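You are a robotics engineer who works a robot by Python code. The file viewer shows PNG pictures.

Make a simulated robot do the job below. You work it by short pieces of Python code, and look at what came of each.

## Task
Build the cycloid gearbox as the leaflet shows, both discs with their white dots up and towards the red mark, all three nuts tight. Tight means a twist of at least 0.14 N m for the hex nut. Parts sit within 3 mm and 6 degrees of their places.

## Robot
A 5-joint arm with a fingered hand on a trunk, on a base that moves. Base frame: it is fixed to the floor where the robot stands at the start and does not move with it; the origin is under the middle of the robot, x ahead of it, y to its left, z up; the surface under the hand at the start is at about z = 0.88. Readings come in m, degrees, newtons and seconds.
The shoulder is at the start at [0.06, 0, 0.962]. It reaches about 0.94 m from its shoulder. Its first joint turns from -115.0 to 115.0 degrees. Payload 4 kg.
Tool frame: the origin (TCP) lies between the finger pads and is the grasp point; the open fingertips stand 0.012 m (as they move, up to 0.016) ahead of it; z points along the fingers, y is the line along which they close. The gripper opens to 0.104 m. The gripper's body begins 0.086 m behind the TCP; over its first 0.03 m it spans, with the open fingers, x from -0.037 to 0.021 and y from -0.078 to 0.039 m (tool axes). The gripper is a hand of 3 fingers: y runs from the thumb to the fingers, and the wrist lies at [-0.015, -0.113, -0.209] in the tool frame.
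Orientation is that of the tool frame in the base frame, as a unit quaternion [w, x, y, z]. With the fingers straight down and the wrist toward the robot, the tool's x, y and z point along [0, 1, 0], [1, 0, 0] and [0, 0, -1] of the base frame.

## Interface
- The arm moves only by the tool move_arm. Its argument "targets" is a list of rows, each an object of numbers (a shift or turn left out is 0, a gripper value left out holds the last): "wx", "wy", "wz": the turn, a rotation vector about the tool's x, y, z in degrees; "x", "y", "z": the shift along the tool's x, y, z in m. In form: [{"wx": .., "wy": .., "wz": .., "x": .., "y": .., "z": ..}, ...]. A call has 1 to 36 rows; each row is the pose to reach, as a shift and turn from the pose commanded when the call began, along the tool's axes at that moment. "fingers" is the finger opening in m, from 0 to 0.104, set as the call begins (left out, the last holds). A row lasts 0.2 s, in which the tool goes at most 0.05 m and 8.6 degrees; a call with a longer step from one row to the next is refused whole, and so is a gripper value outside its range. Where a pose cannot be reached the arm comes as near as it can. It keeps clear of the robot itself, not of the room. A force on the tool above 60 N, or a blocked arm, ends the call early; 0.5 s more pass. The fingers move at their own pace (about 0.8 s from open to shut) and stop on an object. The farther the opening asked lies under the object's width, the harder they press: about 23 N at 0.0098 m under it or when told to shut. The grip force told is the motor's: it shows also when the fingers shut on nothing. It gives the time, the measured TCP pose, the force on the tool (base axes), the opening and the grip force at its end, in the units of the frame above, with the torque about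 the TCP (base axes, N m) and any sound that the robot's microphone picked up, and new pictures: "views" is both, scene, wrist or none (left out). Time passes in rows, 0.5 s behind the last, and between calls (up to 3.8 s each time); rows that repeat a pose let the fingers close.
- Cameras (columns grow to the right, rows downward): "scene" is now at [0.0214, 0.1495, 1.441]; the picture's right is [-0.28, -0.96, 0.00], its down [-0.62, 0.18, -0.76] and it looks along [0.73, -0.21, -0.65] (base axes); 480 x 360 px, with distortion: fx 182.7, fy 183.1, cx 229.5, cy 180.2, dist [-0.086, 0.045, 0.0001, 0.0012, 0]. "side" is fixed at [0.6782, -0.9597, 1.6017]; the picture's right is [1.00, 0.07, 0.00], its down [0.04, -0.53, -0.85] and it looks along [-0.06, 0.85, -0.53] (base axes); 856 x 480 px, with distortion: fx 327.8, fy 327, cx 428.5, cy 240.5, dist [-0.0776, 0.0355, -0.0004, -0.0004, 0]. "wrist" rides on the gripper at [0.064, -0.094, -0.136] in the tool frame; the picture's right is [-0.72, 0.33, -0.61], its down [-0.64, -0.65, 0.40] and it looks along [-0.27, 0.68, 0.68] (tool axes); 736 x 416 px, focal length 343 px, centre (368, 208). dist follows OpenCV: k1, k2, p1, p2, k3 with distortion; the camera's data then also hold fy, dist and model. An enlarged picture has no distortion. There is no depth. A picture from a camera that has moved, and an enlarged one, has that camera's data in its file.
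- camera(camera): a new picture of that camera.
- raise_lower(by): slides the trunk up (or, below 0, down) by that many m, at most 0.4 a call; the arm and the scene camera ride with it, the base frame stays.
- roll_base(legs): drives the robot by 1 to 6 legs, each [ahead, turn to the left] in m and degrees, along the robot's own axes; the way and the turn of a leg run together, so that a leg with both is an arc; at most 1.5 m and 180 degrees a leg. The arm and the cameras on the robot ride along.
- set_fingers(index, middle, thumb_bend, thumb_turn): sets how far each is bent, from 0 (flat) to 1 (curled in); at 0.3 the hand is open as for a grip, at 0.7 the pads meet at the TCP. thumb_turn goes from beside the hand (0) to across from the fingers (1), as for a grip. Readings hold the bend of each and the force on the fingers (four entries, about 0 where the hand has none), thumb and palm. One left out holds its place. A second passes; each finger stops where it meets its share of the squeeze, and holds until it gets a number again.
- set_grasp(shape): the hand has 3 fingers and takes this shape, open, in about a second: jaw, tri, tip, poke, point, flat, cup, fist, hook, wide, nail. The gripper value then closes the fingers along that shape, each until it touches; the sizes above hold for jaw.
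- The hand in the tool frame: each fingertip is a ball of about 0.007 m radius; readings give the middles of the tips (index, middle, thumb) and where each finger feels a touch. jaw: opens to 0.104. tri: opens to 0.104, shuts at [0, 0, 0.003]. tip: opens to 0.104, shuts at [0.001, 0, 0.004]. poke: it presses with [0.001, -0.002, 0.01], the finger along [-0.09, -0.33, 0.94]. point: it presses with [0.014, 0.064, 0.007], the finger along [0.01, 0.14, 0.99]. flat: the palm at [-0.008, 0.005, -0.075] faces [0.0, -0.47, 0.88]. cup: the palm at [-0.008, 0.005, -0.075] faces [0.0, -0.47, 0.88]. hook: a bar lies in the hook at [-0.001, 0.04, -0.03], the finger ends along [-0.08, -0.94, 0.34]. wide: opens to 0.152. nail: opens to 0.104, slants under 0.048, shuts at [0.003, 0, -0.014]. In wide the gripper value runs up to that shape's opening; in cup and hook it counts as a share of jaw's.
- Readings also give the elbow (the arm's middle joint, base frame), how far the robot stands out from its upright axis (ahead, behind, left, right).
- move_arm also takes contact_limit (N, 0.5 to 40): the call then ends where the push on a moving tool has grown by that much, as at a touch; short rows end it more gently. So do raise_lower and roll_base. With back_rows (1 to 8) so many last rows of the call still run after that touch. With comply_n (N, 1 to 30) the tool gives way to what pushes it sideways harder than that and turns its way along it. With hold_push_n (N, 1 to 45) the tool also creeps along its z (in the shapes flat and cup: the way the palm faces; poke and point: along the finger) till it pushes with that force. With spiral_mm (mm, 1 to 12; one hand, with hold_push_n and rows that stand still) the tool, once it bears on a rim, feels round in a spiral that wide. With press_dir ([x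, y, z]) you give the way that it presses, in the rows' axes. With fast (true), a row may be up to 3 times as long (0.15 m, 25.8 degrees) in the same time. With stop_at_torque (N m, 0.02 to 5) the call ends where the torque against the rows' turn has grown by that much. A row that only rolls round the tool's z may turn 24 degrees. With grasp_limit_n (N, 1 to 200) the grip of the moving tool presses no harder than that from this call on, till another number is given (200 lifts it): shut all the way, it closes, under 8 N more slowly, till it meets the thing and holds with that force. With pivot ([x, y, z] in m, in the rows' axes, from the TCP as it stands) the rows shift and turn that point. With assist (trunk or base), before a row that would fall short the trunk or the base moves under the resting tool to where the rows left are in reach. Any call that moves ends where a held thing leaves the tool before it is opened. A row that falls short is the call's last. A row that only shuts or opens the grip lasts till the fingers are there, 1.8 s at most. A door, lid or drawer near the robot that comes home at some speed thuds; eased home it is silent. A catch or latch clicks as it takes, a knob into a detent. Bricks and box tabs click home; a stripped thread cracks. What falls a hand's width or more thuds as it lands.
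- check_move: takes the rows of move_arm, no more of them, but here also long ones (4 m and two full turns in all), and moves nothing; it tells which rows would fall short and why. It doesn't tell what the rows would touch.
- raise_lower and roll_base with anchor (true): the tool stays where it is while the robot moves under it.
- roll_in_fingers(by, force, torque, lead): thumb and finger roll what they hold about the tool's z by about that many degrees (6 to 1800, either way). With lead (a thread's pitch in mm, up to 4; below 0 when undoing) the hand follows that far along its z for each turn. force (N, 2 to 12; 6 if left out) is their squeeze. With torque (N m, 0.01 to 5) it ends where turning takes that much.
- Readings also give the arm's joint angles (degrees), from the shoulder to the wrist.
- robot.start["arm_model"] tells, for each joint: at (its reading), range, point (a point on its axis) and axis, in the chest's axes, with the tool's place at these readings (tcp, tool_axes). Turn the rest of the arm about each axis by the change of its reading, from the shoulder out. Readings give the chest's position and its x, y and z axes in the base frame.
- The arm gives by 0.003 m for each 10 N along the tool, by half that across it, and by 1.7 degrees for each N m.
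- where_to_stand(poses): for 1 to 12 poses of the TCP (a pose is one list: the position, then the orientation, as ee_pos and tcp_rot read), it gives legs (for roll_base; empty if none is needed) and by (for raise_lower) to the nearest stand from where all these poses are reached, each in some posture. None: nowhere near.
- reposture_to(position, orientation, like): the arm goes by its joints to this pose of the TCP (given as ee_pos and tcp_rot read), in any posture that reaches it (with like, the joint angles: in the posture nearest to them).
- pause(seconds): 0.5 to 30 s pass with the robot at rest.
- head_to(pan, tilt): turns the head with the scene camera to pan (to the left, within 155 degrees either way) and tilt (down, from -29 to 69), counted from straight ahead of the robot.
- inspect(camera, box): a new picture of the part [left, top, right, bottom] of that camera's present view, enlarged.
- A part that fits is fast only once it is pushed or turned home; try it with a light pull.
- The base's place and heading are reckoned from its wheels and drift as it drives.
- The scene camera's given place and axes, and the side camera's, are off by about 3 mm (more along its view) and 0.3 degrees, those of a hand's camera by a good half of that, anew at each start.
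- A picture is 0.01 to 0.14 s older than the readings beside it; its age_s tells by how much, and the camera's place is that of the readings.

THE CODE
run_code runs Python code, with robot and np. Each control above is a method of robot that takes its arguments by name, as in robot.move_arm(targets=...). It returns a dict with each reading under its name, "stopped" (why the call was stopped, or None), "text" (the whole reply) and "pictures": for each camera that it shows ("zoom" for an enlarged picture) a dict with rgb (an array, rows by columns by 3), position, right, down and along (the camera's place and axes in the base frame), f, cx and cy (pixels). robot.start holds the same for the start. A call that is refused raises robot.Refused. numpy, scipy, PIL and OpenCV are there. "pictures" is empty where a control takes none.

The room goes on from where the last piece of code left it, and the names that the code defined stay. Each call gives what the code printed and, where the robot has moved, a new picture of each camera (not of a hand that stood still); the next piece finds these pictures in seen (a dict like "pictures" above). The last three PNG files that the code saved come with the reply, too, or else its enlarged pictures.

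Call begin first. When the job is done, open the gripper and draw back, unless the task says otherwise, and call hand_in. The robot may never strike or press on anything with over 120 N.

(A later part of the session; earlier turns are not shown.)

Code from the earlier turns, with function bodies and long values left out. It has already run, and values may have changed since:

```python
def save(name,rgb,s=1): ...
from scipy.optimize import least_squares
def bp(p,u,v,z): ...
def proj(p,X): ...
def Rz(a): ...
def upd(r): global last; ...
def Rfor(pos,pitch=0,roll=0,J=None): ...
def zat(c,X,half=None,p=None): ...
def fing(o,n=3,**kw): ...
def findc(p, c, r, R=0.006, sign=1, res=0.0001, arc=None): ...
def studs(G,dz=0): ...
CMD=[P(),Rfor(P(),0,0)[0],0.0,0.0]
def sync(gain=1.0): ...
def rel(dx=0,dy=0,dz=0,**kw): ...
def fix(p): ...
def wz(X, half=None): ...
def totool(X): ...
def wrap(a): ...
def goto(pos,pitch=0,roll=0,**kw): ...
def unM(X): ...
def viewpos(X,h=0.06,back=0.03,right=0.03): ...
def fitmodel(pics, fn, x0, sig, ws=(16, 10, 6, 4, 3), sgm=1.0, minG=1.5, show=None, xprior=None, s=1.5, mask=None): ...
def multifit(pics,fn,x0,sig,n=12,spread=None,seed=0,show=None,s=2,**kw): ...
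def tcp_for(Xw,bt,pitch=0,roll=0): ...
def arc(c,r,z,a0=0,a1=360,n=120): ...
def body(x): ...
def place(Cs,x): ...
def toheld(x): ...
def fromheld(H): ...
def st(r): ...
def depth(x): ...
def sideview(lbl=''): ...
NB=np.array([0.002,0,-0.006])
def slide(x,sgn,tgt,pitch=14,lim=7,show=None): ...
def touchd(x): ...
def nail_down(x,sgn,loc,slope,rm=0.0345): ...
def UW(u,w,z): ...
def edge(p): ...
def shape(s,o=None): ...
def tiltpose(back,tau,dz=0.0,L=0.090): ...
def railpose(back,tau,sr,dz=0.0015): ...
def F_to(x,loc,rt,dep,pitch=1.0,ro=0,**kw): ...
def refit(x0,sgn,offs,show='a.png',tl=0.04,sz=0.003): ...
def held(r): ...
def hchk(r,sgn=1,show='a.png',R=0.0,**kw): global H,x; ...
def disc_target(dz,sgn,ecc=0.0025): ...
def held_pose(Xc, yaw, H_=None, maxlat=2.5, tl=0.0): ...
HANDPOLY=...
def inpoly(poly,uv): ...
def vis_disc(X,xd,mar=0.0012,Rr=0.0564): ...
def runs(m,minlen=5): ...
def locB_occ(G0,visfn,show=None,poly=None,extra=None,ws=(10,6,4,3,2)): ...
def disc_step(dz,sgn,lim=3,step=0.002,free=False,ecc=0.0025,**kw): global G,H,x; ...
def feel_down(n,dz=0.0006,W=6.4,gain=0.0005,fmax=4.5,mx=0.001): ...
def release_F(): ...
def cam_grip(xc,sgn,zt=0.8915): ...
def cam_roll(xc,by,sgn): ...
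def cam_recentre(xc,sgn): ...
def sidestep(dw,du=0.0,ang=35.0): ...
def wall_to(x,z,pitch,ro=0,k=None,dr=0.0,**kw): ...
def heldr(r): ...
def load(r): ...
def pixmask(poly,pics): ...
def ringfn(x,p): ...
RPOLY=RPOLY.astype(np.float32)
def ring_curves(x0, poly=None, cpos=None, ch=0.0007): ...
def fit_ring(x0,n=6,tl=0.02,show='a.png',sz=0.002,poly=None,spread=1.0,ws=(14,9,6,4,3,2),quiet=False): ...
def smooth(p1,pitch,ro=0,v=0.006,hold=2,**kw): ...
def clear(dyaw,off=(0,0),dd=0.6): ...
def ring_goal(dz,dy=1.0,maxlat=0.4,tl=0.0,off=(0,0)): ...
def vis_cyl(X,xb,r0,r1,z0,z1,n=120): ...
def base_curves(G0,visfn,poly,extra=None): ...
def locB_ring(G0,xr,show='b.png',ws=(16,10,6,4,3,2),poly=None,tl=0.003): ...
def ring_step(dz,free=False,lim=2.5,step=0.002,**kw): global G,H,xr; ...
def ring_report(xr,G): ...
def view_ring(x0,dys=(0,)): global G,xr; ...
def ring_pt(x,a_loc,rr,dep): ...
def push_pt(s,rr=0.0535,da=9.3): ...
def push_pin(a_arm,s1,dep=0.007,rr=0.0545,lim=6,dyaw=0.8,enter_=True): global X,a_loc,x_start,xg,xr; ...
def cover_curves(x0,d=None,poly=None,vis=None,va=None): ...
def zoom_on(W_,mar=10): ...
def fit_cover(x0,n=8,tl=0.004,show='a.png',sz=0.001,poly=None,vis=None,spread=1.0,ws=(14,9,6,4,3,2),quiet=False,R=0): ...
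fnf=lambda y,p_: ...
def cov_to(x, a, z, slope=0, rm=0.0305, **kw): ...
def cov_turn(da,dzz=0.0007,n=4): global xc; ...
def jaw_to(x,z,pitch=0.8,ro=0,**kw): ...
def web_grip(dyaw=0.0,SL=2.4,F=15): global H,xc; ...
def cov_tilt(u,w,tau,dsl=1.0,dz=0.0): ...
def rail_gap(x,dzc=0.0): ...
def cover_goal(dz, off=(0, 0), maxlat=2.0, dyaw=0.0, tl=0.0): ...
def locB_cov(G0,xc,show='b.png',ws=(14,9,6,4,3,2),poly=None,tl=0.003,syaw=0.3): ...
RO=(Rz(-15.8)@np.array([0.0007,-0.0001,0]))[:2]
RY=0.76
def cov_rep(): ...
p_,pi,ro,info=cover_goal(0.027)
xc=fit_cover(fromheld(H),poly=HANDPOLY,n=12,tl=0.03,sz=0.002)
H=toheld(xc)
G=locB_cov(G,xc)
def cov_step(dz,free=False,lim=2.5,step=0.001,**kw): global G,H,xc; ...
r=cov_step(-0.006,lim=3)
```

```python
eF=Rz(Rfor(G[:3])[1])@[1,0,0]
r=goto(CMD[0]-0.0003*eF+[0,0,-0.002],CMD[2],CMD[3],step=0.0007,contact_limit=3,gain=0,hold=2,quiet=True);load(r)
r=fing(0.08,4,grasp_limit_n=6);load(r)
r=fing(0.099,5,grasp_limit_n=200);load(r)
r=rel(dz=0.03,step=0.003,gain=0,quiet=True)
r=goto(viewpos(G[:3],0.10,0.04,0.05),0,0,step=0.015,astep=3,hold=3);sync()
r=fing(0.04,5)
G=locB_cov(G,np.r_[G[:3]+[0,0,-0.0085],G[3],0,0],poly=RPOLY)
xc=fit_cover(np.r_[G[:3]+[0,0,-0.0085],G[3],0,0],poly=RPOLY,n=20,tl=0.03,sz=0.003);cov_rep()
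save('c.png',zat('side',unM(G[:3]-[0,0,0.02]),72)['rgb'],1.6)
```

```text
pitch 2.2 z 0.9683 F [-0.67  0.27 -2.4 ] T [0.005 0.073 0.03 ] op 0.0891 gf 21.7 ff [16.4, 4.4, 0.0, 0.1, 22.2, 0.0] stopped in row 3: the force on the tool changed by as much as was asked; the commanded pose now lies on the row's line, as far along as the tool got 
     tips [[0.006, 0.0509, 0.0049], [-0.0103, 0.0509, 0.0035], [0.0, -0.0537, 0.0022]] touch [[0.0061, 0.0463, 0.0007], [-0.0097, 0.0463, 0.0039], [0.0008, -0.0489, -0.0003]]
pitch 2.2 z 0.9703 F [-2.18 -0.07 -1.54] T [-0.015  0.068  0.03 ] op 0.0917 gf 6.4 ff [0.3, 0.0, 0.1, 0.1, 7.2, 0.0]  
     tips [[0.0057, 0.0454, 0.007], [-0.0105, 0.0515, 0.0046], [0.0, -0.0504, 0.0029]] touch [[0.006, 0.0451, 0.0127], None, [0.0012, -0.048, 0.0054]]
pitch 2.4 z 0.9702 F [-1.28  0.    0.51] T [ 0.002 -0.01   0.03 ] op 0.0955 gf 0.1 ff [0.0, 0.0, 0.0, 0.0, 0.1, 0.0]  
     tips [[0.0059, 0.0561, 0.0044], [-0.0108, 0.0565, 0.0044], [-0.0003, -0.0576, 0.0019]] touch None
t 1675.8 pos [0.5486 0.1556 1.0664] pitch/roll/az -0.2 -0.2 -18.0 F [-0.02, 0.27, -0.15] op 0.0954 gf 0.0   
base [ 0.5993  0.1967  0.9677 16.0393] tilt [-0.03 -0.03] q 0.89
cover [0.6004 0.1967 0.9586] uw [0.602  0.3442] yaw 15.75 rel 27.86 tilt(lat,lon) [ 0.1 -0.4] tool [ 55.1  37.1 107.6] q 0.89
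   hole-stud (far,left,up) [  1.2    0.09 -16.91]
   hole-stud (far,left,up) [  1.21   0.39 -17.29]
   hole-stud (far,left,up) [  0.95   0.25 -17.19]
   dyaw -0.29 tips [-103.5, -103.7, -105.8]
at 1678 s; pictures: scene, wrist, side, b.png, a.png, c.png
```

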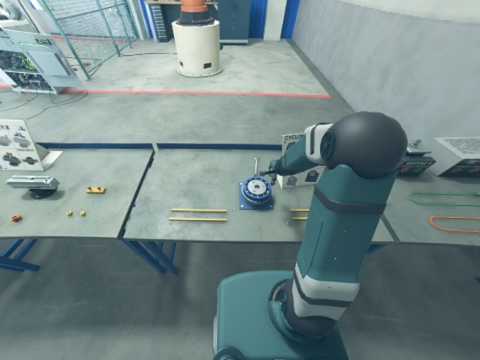

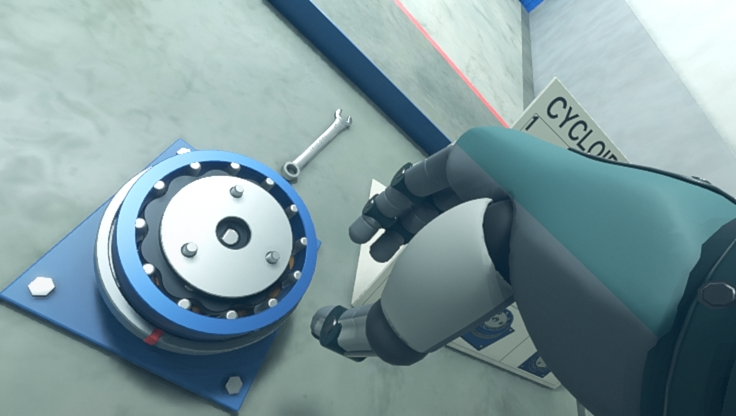

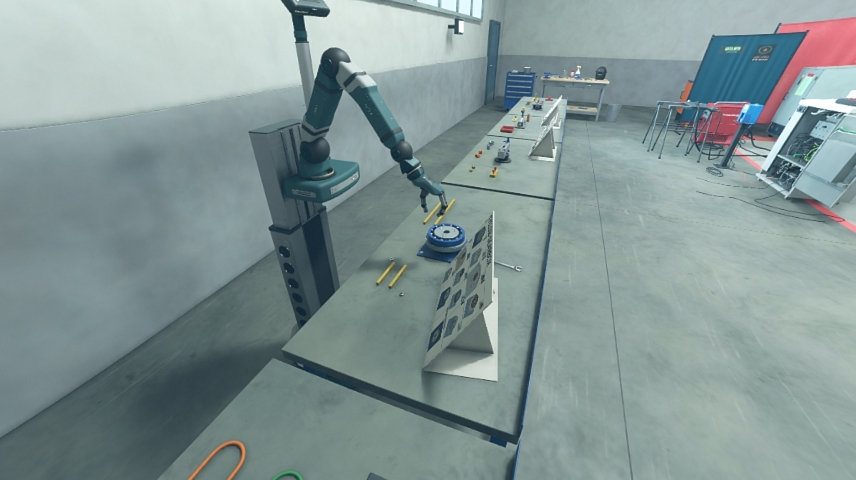

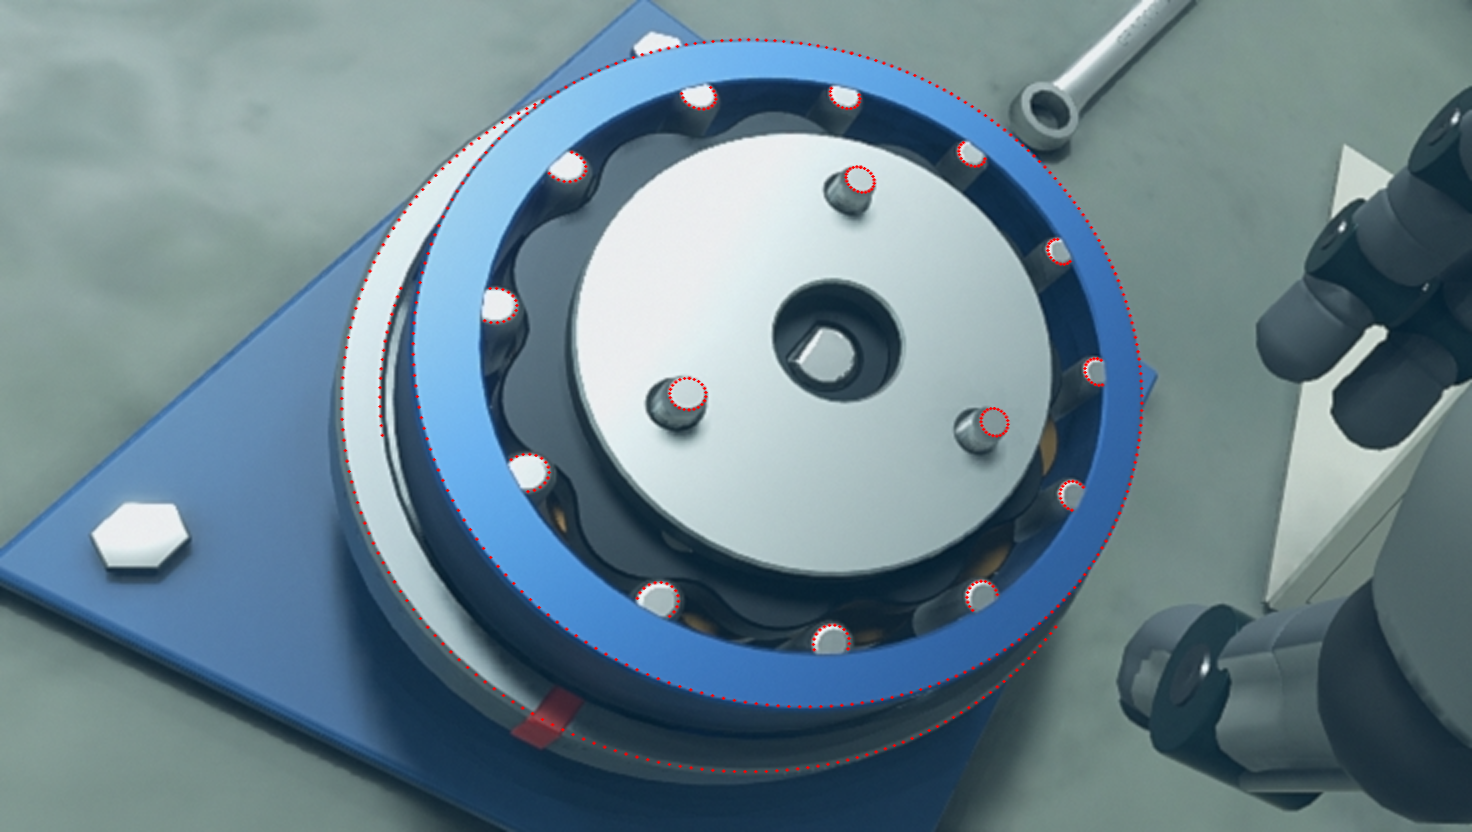

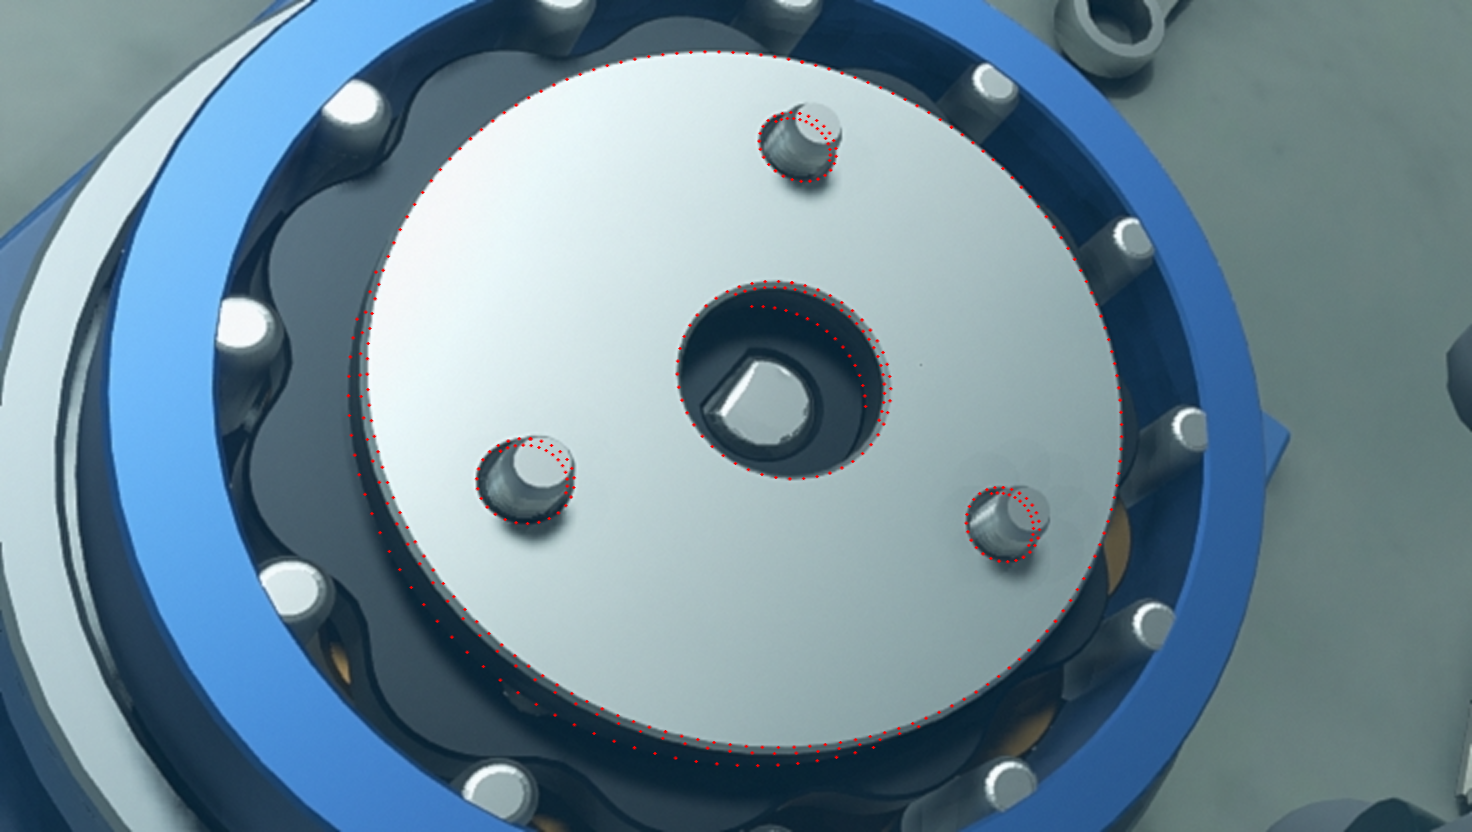

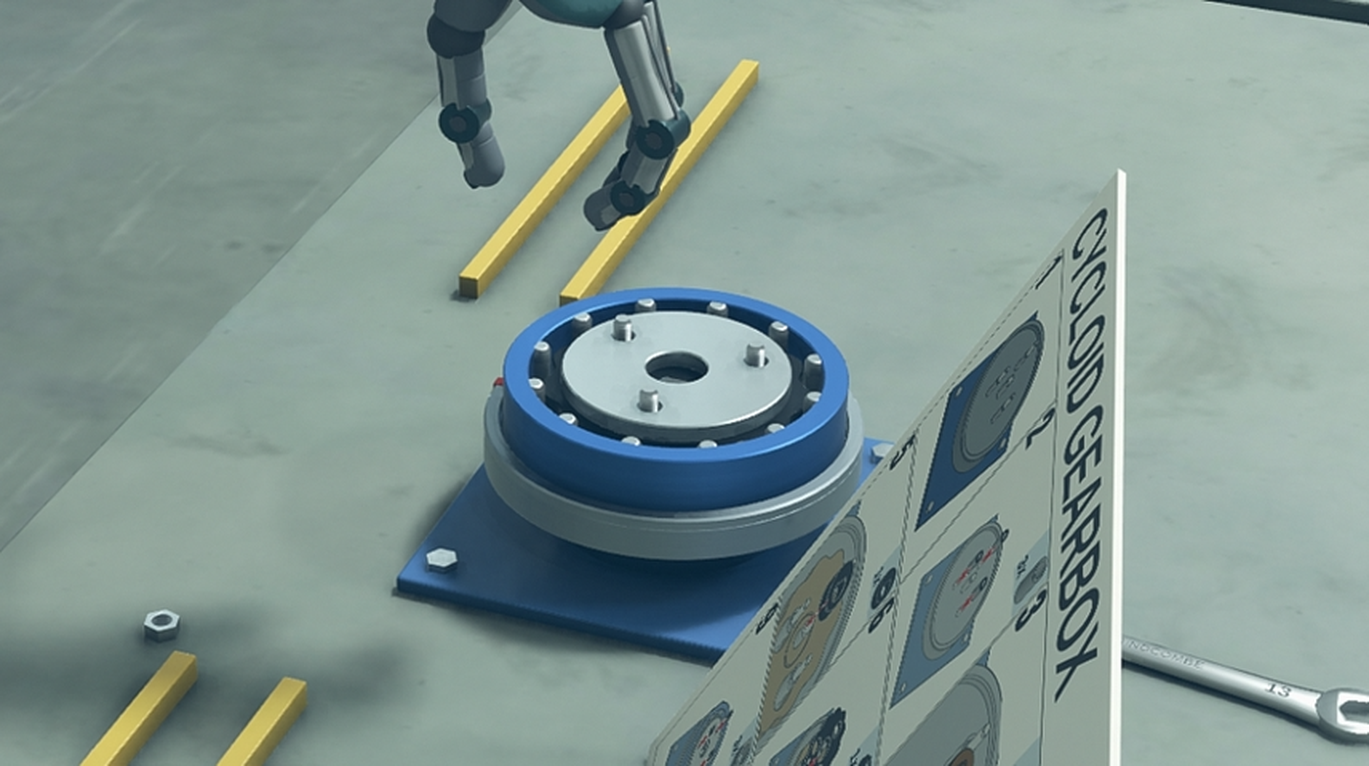

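```python
xcov=xc.copy();Gref=G.copy()
N1=UW(0.512,0.471,0.886)
r=goto(UW(0.50,0.42,1.05),0,step=0.02,quiet=True)
r=shape('nail',0.024)
r=goto(tcp_for(N1+[0,0,0.07],NB,0),0,step=0.012,hold=3);sync()
pz=wz(N1,62);save('a.png',pz['rgb'],1.5);print(proj(pz,N1))
```

```text
nail [[0.0018, 0.0185, -0.014], [-0.0093, -0.0031, -0.0473], [0.0023, -0.0194, -0.0149]] [0.71, 0.93, 0.5, 1.0]
t 1686.7 pos [0.5433 0.3405 0.9479] pitch/roll/az -0.1 0.3 3.5 F [0.64, -0.08, 0.17] op 0.0237 gf 0.1   
[[371.0021 208.6652]]
at 1687 s; pictures: scene, wrist, side, a.png
```

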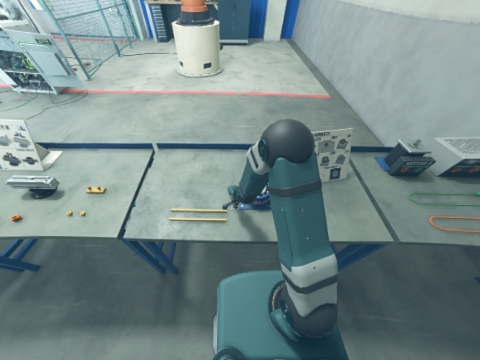

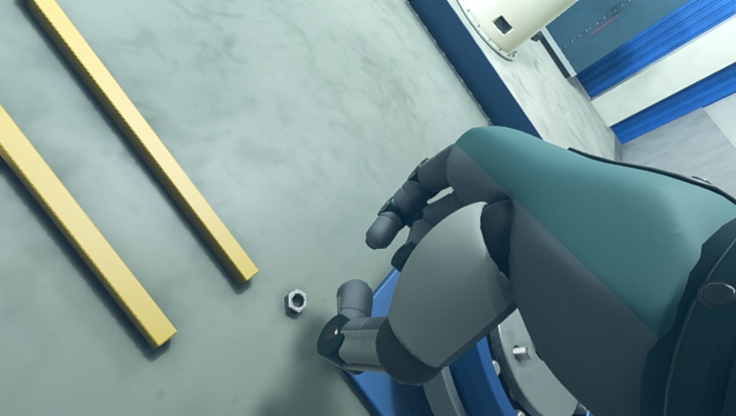

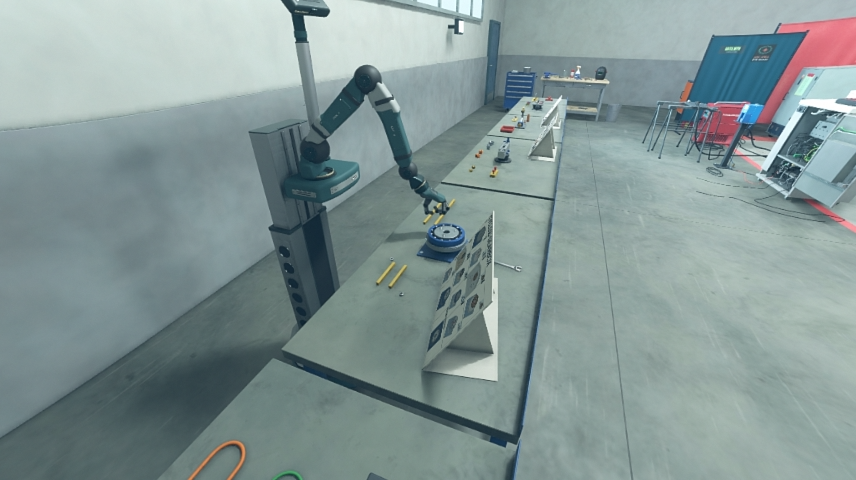

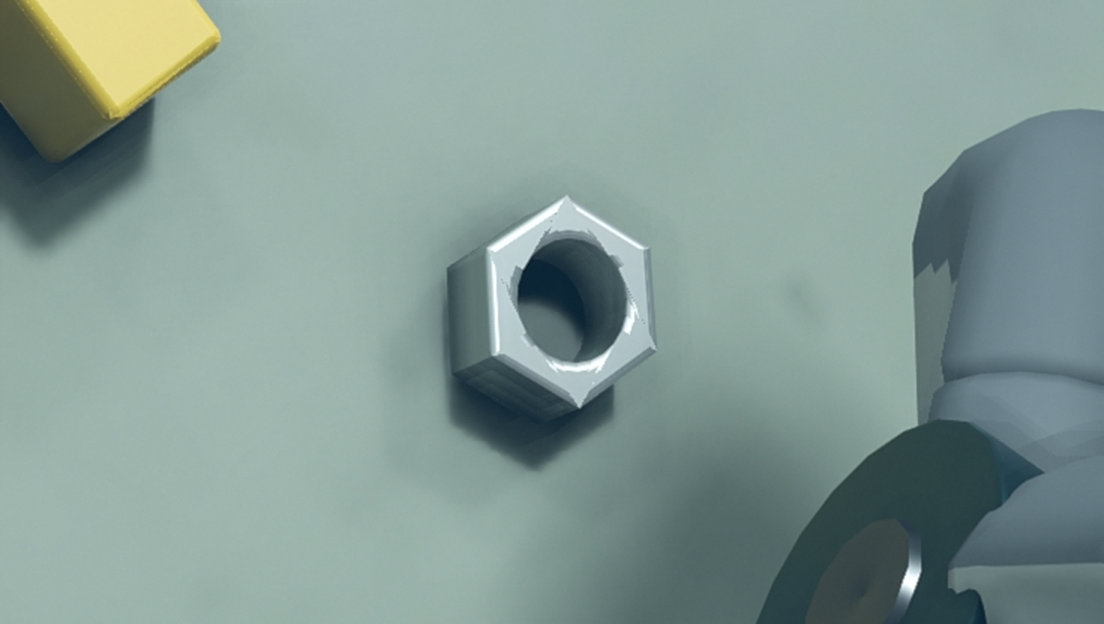

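```python
NP=dict(af=0.013,h=0.0065,rh=0.0041,ch=0.0003)
def nut_curves(x0,d=None,poly=None,hole=True):
    d=NP if d is None else d
    pf=fix(dict(f=343.1,cx=368.,cy=208.));R_,t_=body(x0);o=R_.T@(pf['position']-t_);ch=d['ch'];Cs=[]
    rc=d['af']/2/np.cos(np.pi/6);co=lambda k:rc*np.array([np.cos(np.radians(30+60*k)),np.sin(np.radians(30+60*k))])
    seg=lambda A,B,n=10:np.array([A+(B-A)*s for s in np.linspace(0.12,0.88,n)])
    vis=[(np.array([np.cos(np.radians(60*k+60)),np.sin(np.radians(60*k+60))])@o[:2])>0.01 for k in range(6)]
    for k in range(6):
        A,B=co(k),co(k+1)
        if vis[k]: Cs+=[seg(np.r_[A,-ch],np.r_[B,-ch]),seg(np.r_[A,-d['h']+ch],np.r_[B,-d['h']+ch])]
        else: Cs+=[seg(np.r_[A*0.985,-ch/3],np.r_[B*0.985,-ch/3])]
        if vis[k] or vis[k-1]: Cs+=[seg(np.r_[A,-ch],np.r_[A,-d['h']+ch],7)]
    if hole:
        a=np.degrees(np.arctan2(o[1],o[0]));Cs+=[arc([0,0],d['rh'],-ch,a+100,a+260,20),arc([0,0],d['rh']+ch*0.6,0,a-80,a+80,20)]
    if poly is None: return Cs
    out=[]
    for C in Cs:
        m=~inpoly(poly,proj(pf,C@R_.T+t_));out+=[C[s_] for s_ in runs(m,3)]
    return out
def fit_nut(x0,n=12,tl=0.004,show='a.png',sz=0.0007,poly=None,spread=1.0,ws=(16,10,6,4,3),R=0,dy=0,quiet=False,hole=True,pic=None):
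    x0=np.array(x0,float);pics=[wz(x0[:3],62) if pic is None else pic]
    if R>0:
        c,sc=findc(pics[0],x0[:3],0.0042,R,0,res=0.0001);x0[:2]=c[:2]
    best=None
    for a in (np.arange(-dy,dy+1,10) if dy else [0]):
        xi=x0.copy();xi[3]+=a;Cs=nut_curves(xi,poly=poly,hole=hole)
        o=multifit(pics,lambda y,p_:place(Cs,y),xi,[.002,.002,sz,15,tl,tl],n=n if not dy else 3,spread=np.array([.0005,.0005,sz/2,4,tl/2,tl/2])*spread,ws=ws,minG=1.0)
        if o is not None and (best is None or o[1]>best[1]): best=o
    Cs=nut_curves(best[0],poly=poly,hole=hole)
    x,q=multifit(pics,lambda y,p_:place(Cs,y),best[0],[.002,.002,sz,15,tl,tl],n=4,spread=np.array([.0001,.0001,sz/5,1,tl/5,tl/5]),ws=(6,4,3),minG=1.0,show=show,s=1.5)
    az=Rfor(x[:3])[1]
    if not quiet: print('nut',x[:3],'flat rel %.1f'%((x[3]-az+30)%60-30),'tilt(lat,lon)',np.degrees(Rz(-az)@np.r_[x[4:],0])[:2].round(1),'tool',(totool(x[:3])*1e3).round(2),'q %.2f'%q)
    return x
cs=[bp(pz,u/1.5,v/1.5,0.8858) for u,v in ((567,195),(650,247),(657,349),(580,408),(495,357),(487,247))];c0=np.mean(cs,0)
print(c0,[round(np.linalg.norm(c-c0)*1e3,2) for c in cs])
a0=np.degrees(np.arctan2(*(cs[0]-c0)[1::-1]))-30
xn=np.r_[c0,a0,0,0]
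fnf=lambda y,p_:place(nut_curves(xn,dict(zip(('af','h','rh','ch'),y[6:]))),y[:6])
y,q=multifit([pz],fnf,np.r_[xn,0.013,0.0065,0.0041,0.0003],[.002,.002,.0003,5,.003,.003,.0005,.001,.0005,.0001],n=12,spread=[.0001,.0001,0,1,0,0,.0002,.0004,.0002,.00005],ws=(10,6,4,3),minG=1,show='b.png',s=2)
print(y[:6],y[6:]*1e3,q)
xn=fit_nut(y[:6])
```

```text
[0.5449 0.3407 0.8858] [np.float64(7.44), np.float64(7.4), np.float64(7.32), np.float64(7.48), np.float64(7.35), np.float64(7.47)]
[ 0.545   0.3406  0.8858  7.9521  0.0005 -0.0002] [12.9265  6.926   4.3141  0.2707] 0.7974683544303798
nut [0.5449 0.3406 0.8857] flat rel 3.8 tilt(lat,lon) [ 0.1 -0. ] tool [-0.18  1.64 62.2 ] q 0.60
at 1687 s; pictures: b.png, a.png
```

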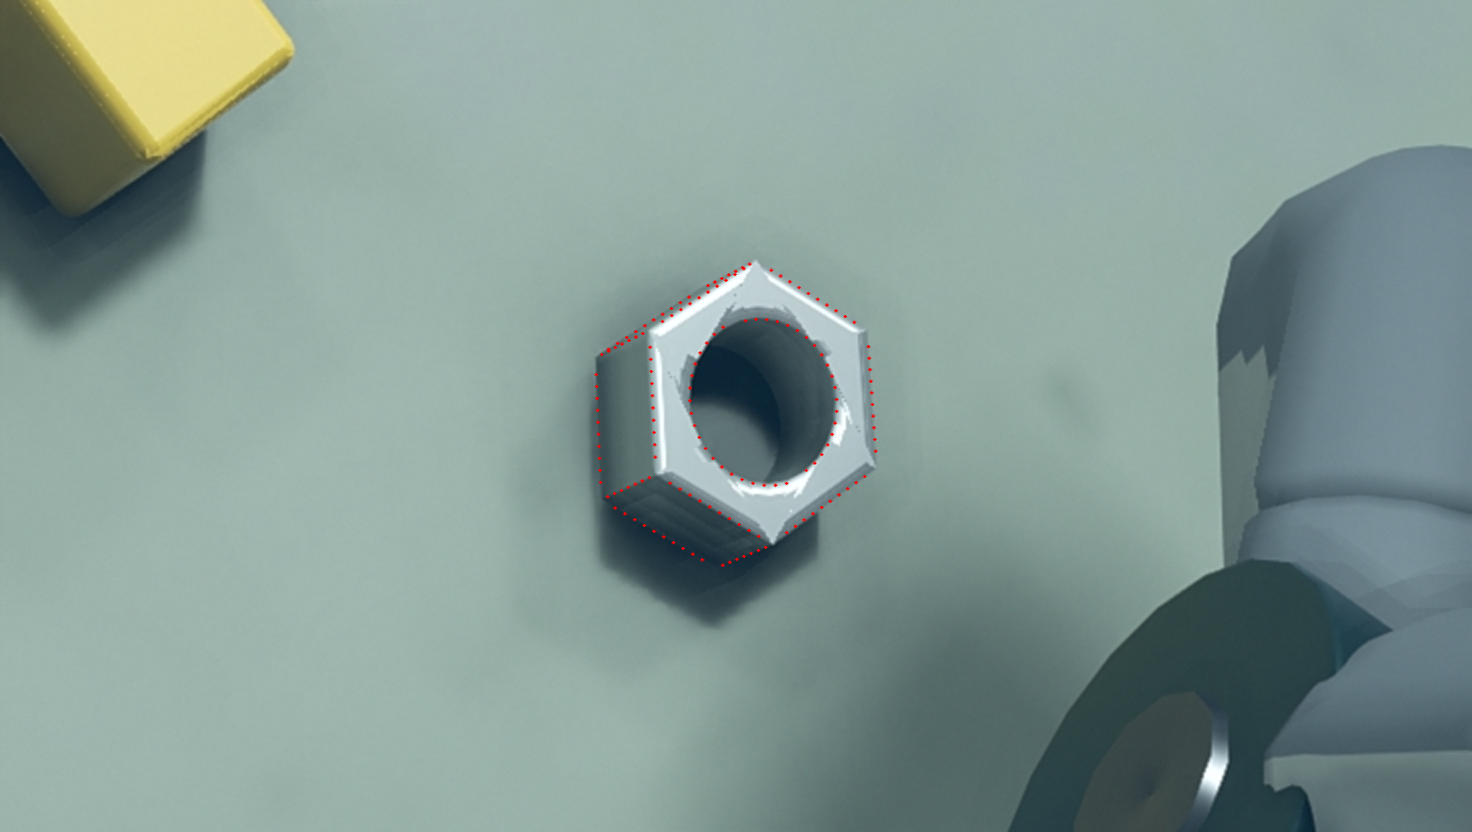

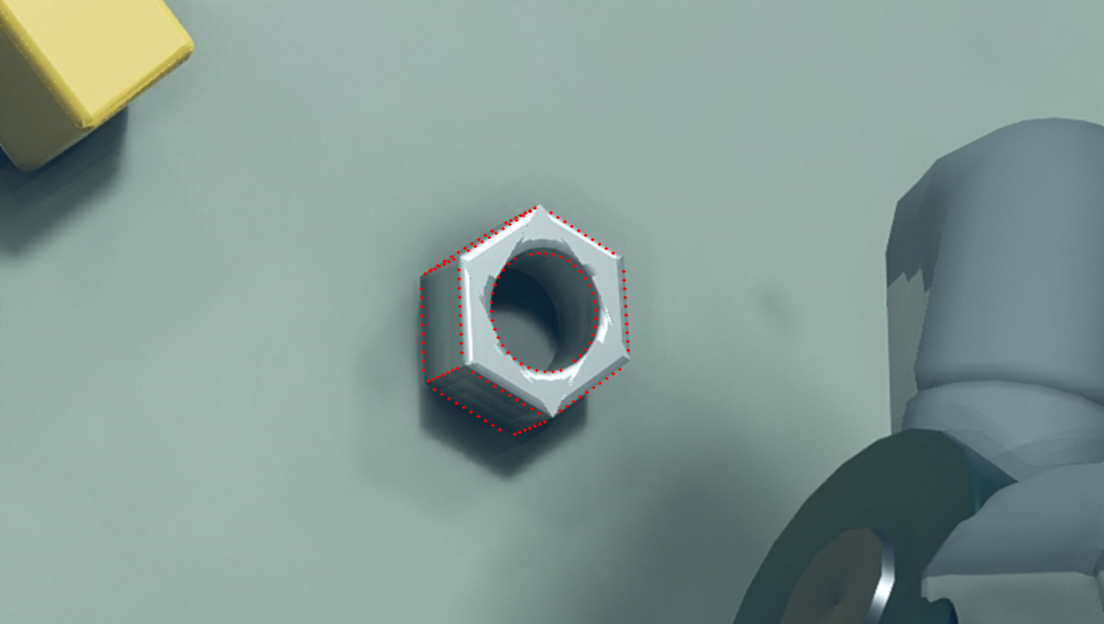

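```python
NP=dict(af=0.013,h=0.0068,rh=0.0043,ch=0.0003)
NC=np.array([0.0024,-0.0004,-0.006])
UPOLY=np.array([[470,122],[736,150],[736,416],[315,416],[315,335],[335,310],[335,278],[372,276],[378,312],[392,280],[388,255],[398,248],[366,250],[364,225],[410,160]],np.float32)
def nut_to(x,z,**kw): return goto(tcp_for([x[0],x[1],z],NC,0,0),0,0,gain=0,**kw)
r=nut_to(xn,0.90,step=0.008,hold=3,quiet=True)
xn=fit_nut(xn,R=0.003,poly=UPOLY)
r=nut_to(xn,0.8845,step=0.003,hold=3,quiet=True,contact_limit=2.5);assert not r['stopped']
xn=fit_nut(xn,R=0.002,poly=UPOLY)
r=nut_to(xn,0.875,step=0.0008,contact_limit=2.5);r=upd(robot.pause(seconds=0.5));st(r)
xn=fit_nut(xn,poly=UPOLY)
```

```text
nut [0.5436 0.34   0.8853] flat rel 4.7 tilt(lat,lon) [ 0.1 -0.1] tool [ 1.86 -1.65  8.66] q 0.88
nut [0.5436 0.3401 0.8855] flat rel 4.8 tilt(lat,lon) [ 0.2 -0.2] tool [ 2.49 -0.45 -6.97] q 0.84
t 1693.6 pos [0.5469 0.3381 0.8742] pitch/roll/az -0.0 0.1 3.2 F [-1.1, -0.2, 2.1] op 0.0238 gf 0.0 STOP: stopped in row 12: the force on the tool changed by as much as was asked; the commanded pose now lies on the row's line, as far along as the tool got 
   F [-0.77, -0.06, 1.63] T [-0.01, -0.05, 0.05] z 0.8732 op 0.0238 gf 0.0 ff [1.2, 0.0, 0.0, 0.0, 0.1, 0.0] 
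   tips [[0.0018, 0.0185, -0.014], [-0.0093, -0.0031, -0.0473], [0.0023, -0.0194, -0.0149]] 
   touch [[0.0061, 0.015, -0.006], None, None]
nut [0.5433 0.3404 0.887 ] flat rel 4.7 tilt(lat,lon) [ 0.2 -0.3] tool [  2.77  -0.66 -12.76] q 0.85
at 1694 s; pictures: scene, wrist, side, a.png
```

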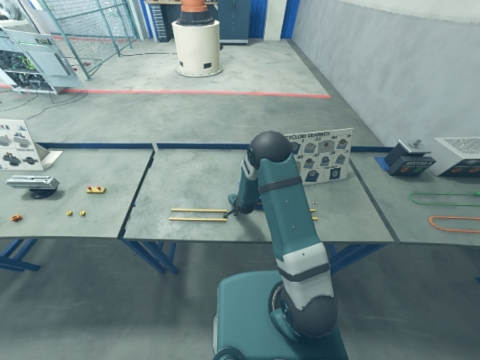

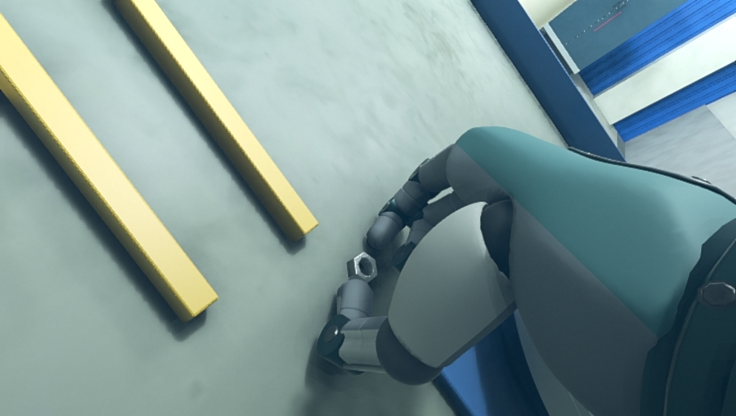

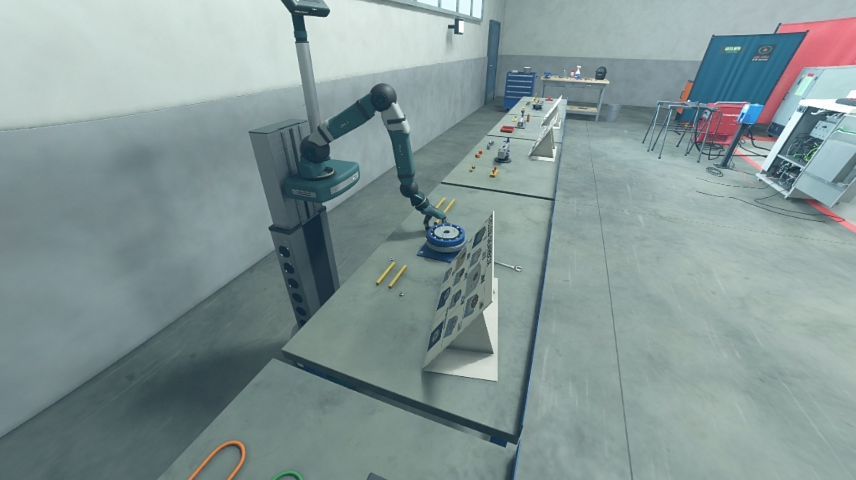

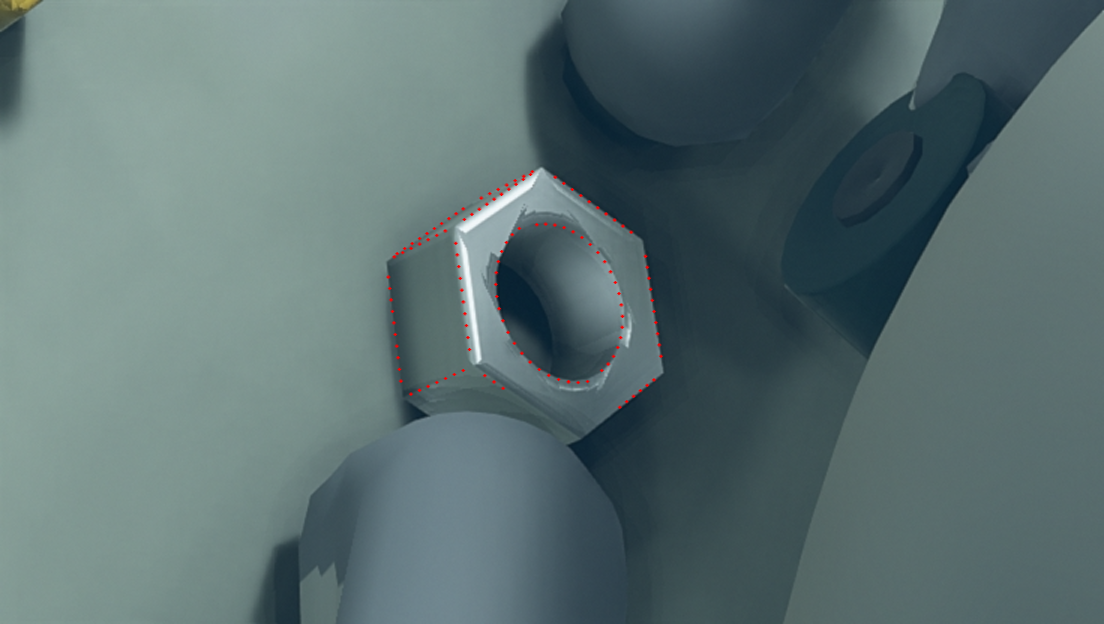

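```python
r=fing(0.0,8,grasp_limit_n=5,hold_push_n=3);sync();st(r)
r=rel(dz=0.025,step=0.005,gain=0,hold=2);st(r)
pz=wz(CMD[0]+CMD[1]@np.array([0.0025,0,-0.012]),62);save('b.png',pz['rgb'],1.5)
GPOLY=np.array([[470,122],[736,150],[736,416],[315,416],[315,335],[335,300],[338,275],[352,268],[368,272],[378,300],[392,280],[388,255],[376,262],[366,256],[362,235],[410,160]],np.float32)
Hn=(CMD[1].T@Rz(Rfor(CMD[0])[1]),np.array([0.0025,-0.0004,-0.0127]))
xn=fit_nut(fromheld(Hn),poly=GPOLY,tl=0.05,n=24,sz=0.001);H=toheld(xn)
```

```text
F [-0.02, -0.87, 3.5] T [0.03, 0.01, -0.01] z 0.8732 op 0.0077 gf 4.8 ff [6.6, 0.0, 0.1, 0.0, 5.3, 0.0] 
   tips [[0.0043, 0.0103, -0.0138], [-0.0096, -0.0027, -0.057], [0.0032, -0.0135, -0.015]] 
   touch [[0.0026, 0.0071, -0.0107], None, [0.0027, -0.0081, -0.0116]]
t 1698.6 pos [0.5452 0.3368 0.8983] pitch/roll/az 0.1 -0.0 3.1 F [-0.17, 0.35, 0.52] op 0.0072 gf 5.4   
   F [-0.17, 0.35, 0.52] T [0.0, -0.03, -0.02] z 0.8983 op 0.0072 gf 5.4 ff [3.9, 0.0, 0.0, 0.0, 4.2, 0.0] 
   tips [[0.0043, 0.0103, -0.0138], [-0.0096, -0.0027, -0.057], [0.0032, -0.0135, -0.015]] 
   touch [[0.0008, 0.0053, -0.0086], None, [0.0011, -0.0089, -0.0075]]
nut [0.5468 0.3402 0.9105] flat rel -0.4 tilt(lat,lon) [-0.6  2.1] tool [  2.04   0.89 -12.3 ] q 0.51
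at 1699 s; pictures: scene, wrist, side, b.png, a.png
```

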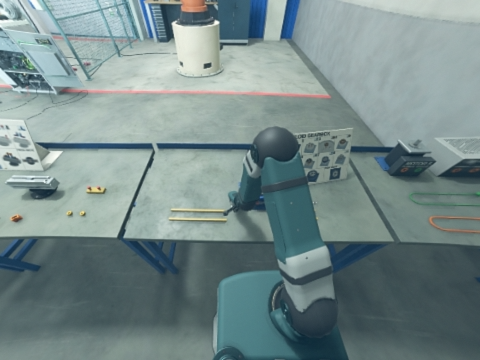

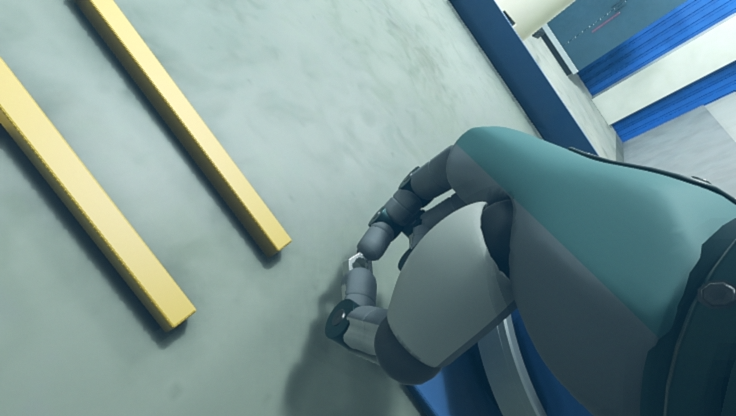

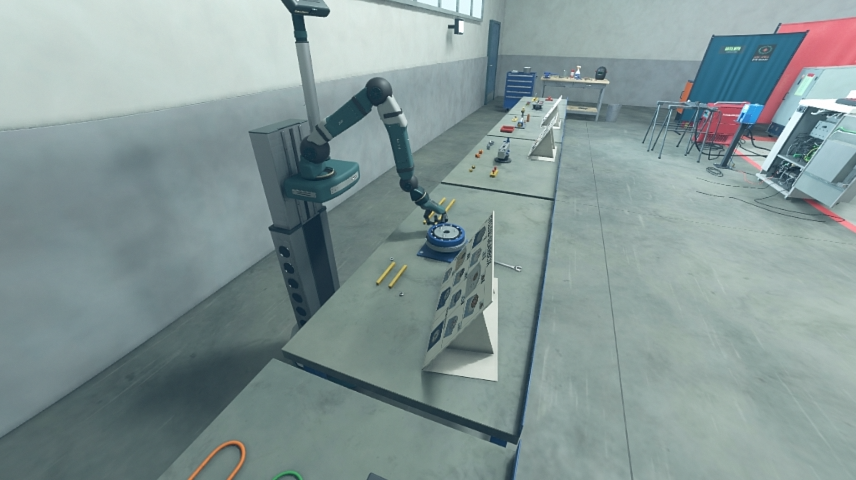

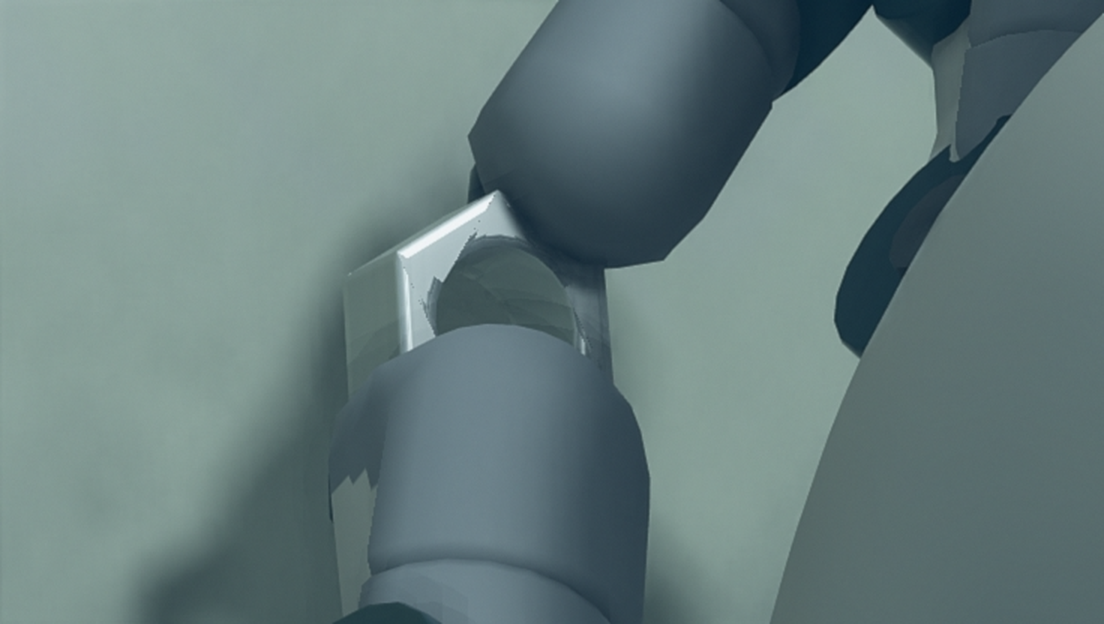

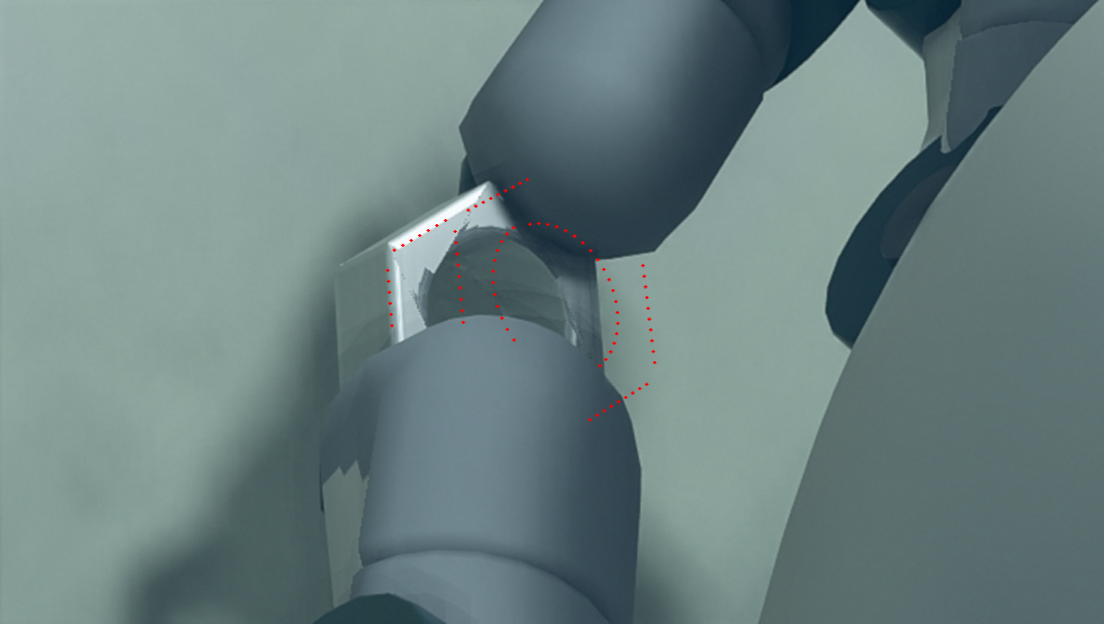

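```python
rc_=0.013/2/np.cos(np.pi/6)
def corner(a,z): return np.array([rc_*np.cos(np.radians(a)),rc_*np.sin(np.radians(a)),z])
def pnp_nut(pic,obs,x0,s=1.5):
    def f(y):
        R_,t_=body(y);return np.concatenate([proj(pic,R_@corner(a,z)+t_)[0]-np.array(uv)/s for (a,z),uv in obs]+[(y-x0)/np.array([.003,.003,.001,10,.15,.15])])
    return least_squares(f,x0,x_scale=[.001,.001,.001,1,.02,.02]).x
x0=fromheld(Hn)
y=pnp_nut(pz,[((30,-0.0002),(498,190)),((90,-0.0003),(397,250)),((-30,-0.0002),(604,268)),((90,-0.0065),(348,274))],x0)
print(totool(y[:3])*1e3,y[3]-Rfor(y[:3])[1],np.degrees(y[4:]))
def polyz(pic,pts,s=1.5):
    pf=fix(dict(f=343.1,cx=368.,cy=208.));pts=np.array(pts,float)/s
    D=(pts[:,0:1]-pic['cx'])/pic['f']*pic['right']+(pts[:,1:2]-pic['cy'])/pic['f']*pic['down']+pic['along']
    return proj(pf,pf['position']+0.2*D).astype(np.float32)
GPOLY=polyz(pz,[(300,620),(325,410),(380,355),(440,325),(490,315),(560,330),(600,355),(620,385),(900,385),(900,260),(600,275),(545,250),(505,185),(460,185),(460,0),(1100,0),(1100,620)])
xn=fit_nut(y,poly=GPOLY,tl=0.1,n=16,sz=0.001,ws=(6,4,3),spread=0.3,pic=pz);H=toheld(xn)
```

```text
[  3.7682  -0.9703 -10.0521] 1.2779705885783175 [-3.3485 -8.871 ]
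nut [0.5447 0.342  0.9087] flat rel 4.1 tilt(lat,lon) [-2.9 -9.6] tool [  3.98  -1.15 -10.47] q 0.92
at 1699 s; pictures: a.png
```

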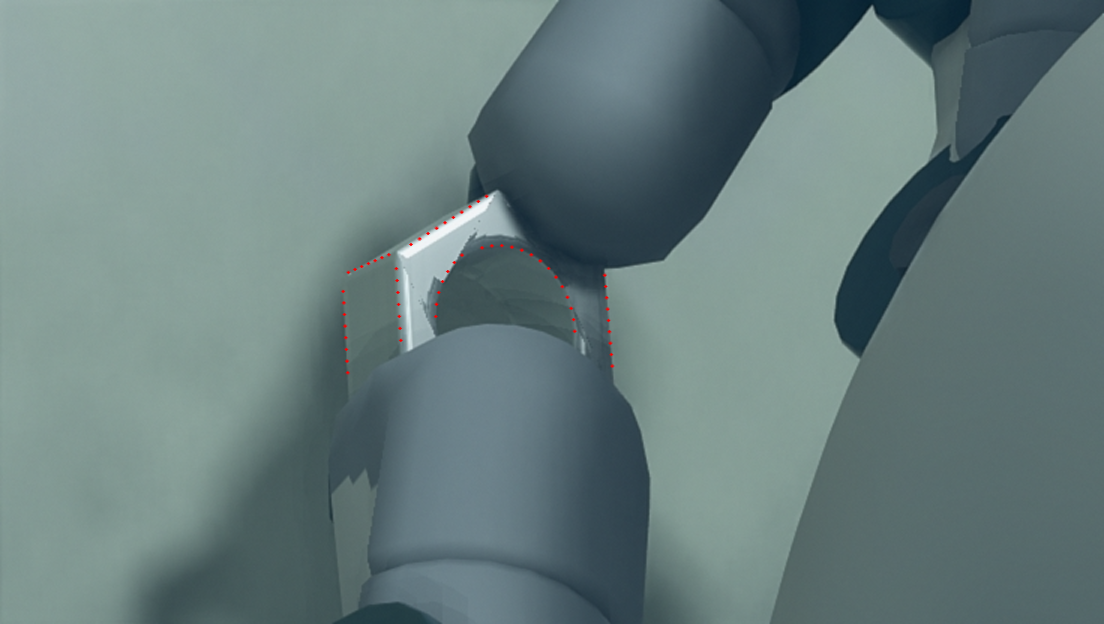

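```python
def nut_pose(Xb,H_,wl=1.0,wlat=0.7):
    # hand pose that puts the held nut's lower face centre at Xb, levelled
    bt=H_[1]+H_[0]@np.array([0,0,-0.0068]);pi,ro=0.0,0.0
    for k in range(10):
        p=tcp_for(Xb,bt,pi,ro);R_,az=Rfor(p,pi,ro);n=Rz(-az)@(R_@H_[0])[:,2]
        lat=-np.degrees(np.arcsin(n[1]));lon=np.degrees(np.arcsin(n[0]));pi+=lon;ro-=lat/0.6*0.8
    pi*=wl;ro*=wlat
    return tcp_for(Xb,bt,pi,ro),pi,ro
def fit_stud(S,show='b.png',R=0.004,pic=None):
    p=wz(S,62) if pic is None else pic
    c,sc=findc(p,S,0.003,R,0,res=0.0001)
    x,q=fitmodel([p],lambda y,p_:[arc(y,0.003,y[2],n=40)],np.array(c),[.002,.002,.00005],ws=(6,4,3),minG=1.0,show=show)
    print('stud',x,'tool',(totool(x)*1e3).round(2),'q %.2f'%q);return x
kS=0;S=studs(G)[kS];print(S)
r=goto(np.r_[CMD[0][:2],0.99],0,step=0.012,quiet=True)
r=goto(*nut_pose(S+[0,0,0.03],H),step=0.01,astep=2,hold=3);sync(0.5)
xn=fit_nut(fromheld(H),poly=GPOLY,tl=0.1,n=16,sz=0.001,ws=(8,6,4,3),spread=0.4);H=toheld(xn)
g3=G[3];G=locB_cov(G,np.r_[G[:3]+[0,0,-0.009],G[3],0,0],poly=UPOLY,show='b.png');G[3]=g3
save('c.png',sideview(),2)
```

```text
[0.632  0.206  0.9677]
t 1704.5 pos [0.6311 0.2021 0.9943] pitch/roll/az -9.0 4.1 -11.1 F [-0.06, 0.18, 0.06] op 0.0072 gf 5.1   
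nut [0.632  0.2063 1.0047] flat rel -0.3 tilt(lat,lon) [-5.8  1.5] tool [  4.49  -1.62 -10.31] q 0.89
base [ 0.6002  0.1965  0.9664 16.026 ] tilt [0.25 0.01] q 0.86
at 1705 s; pictures: scene, wrist, side, a.png, b.png, c.png
```

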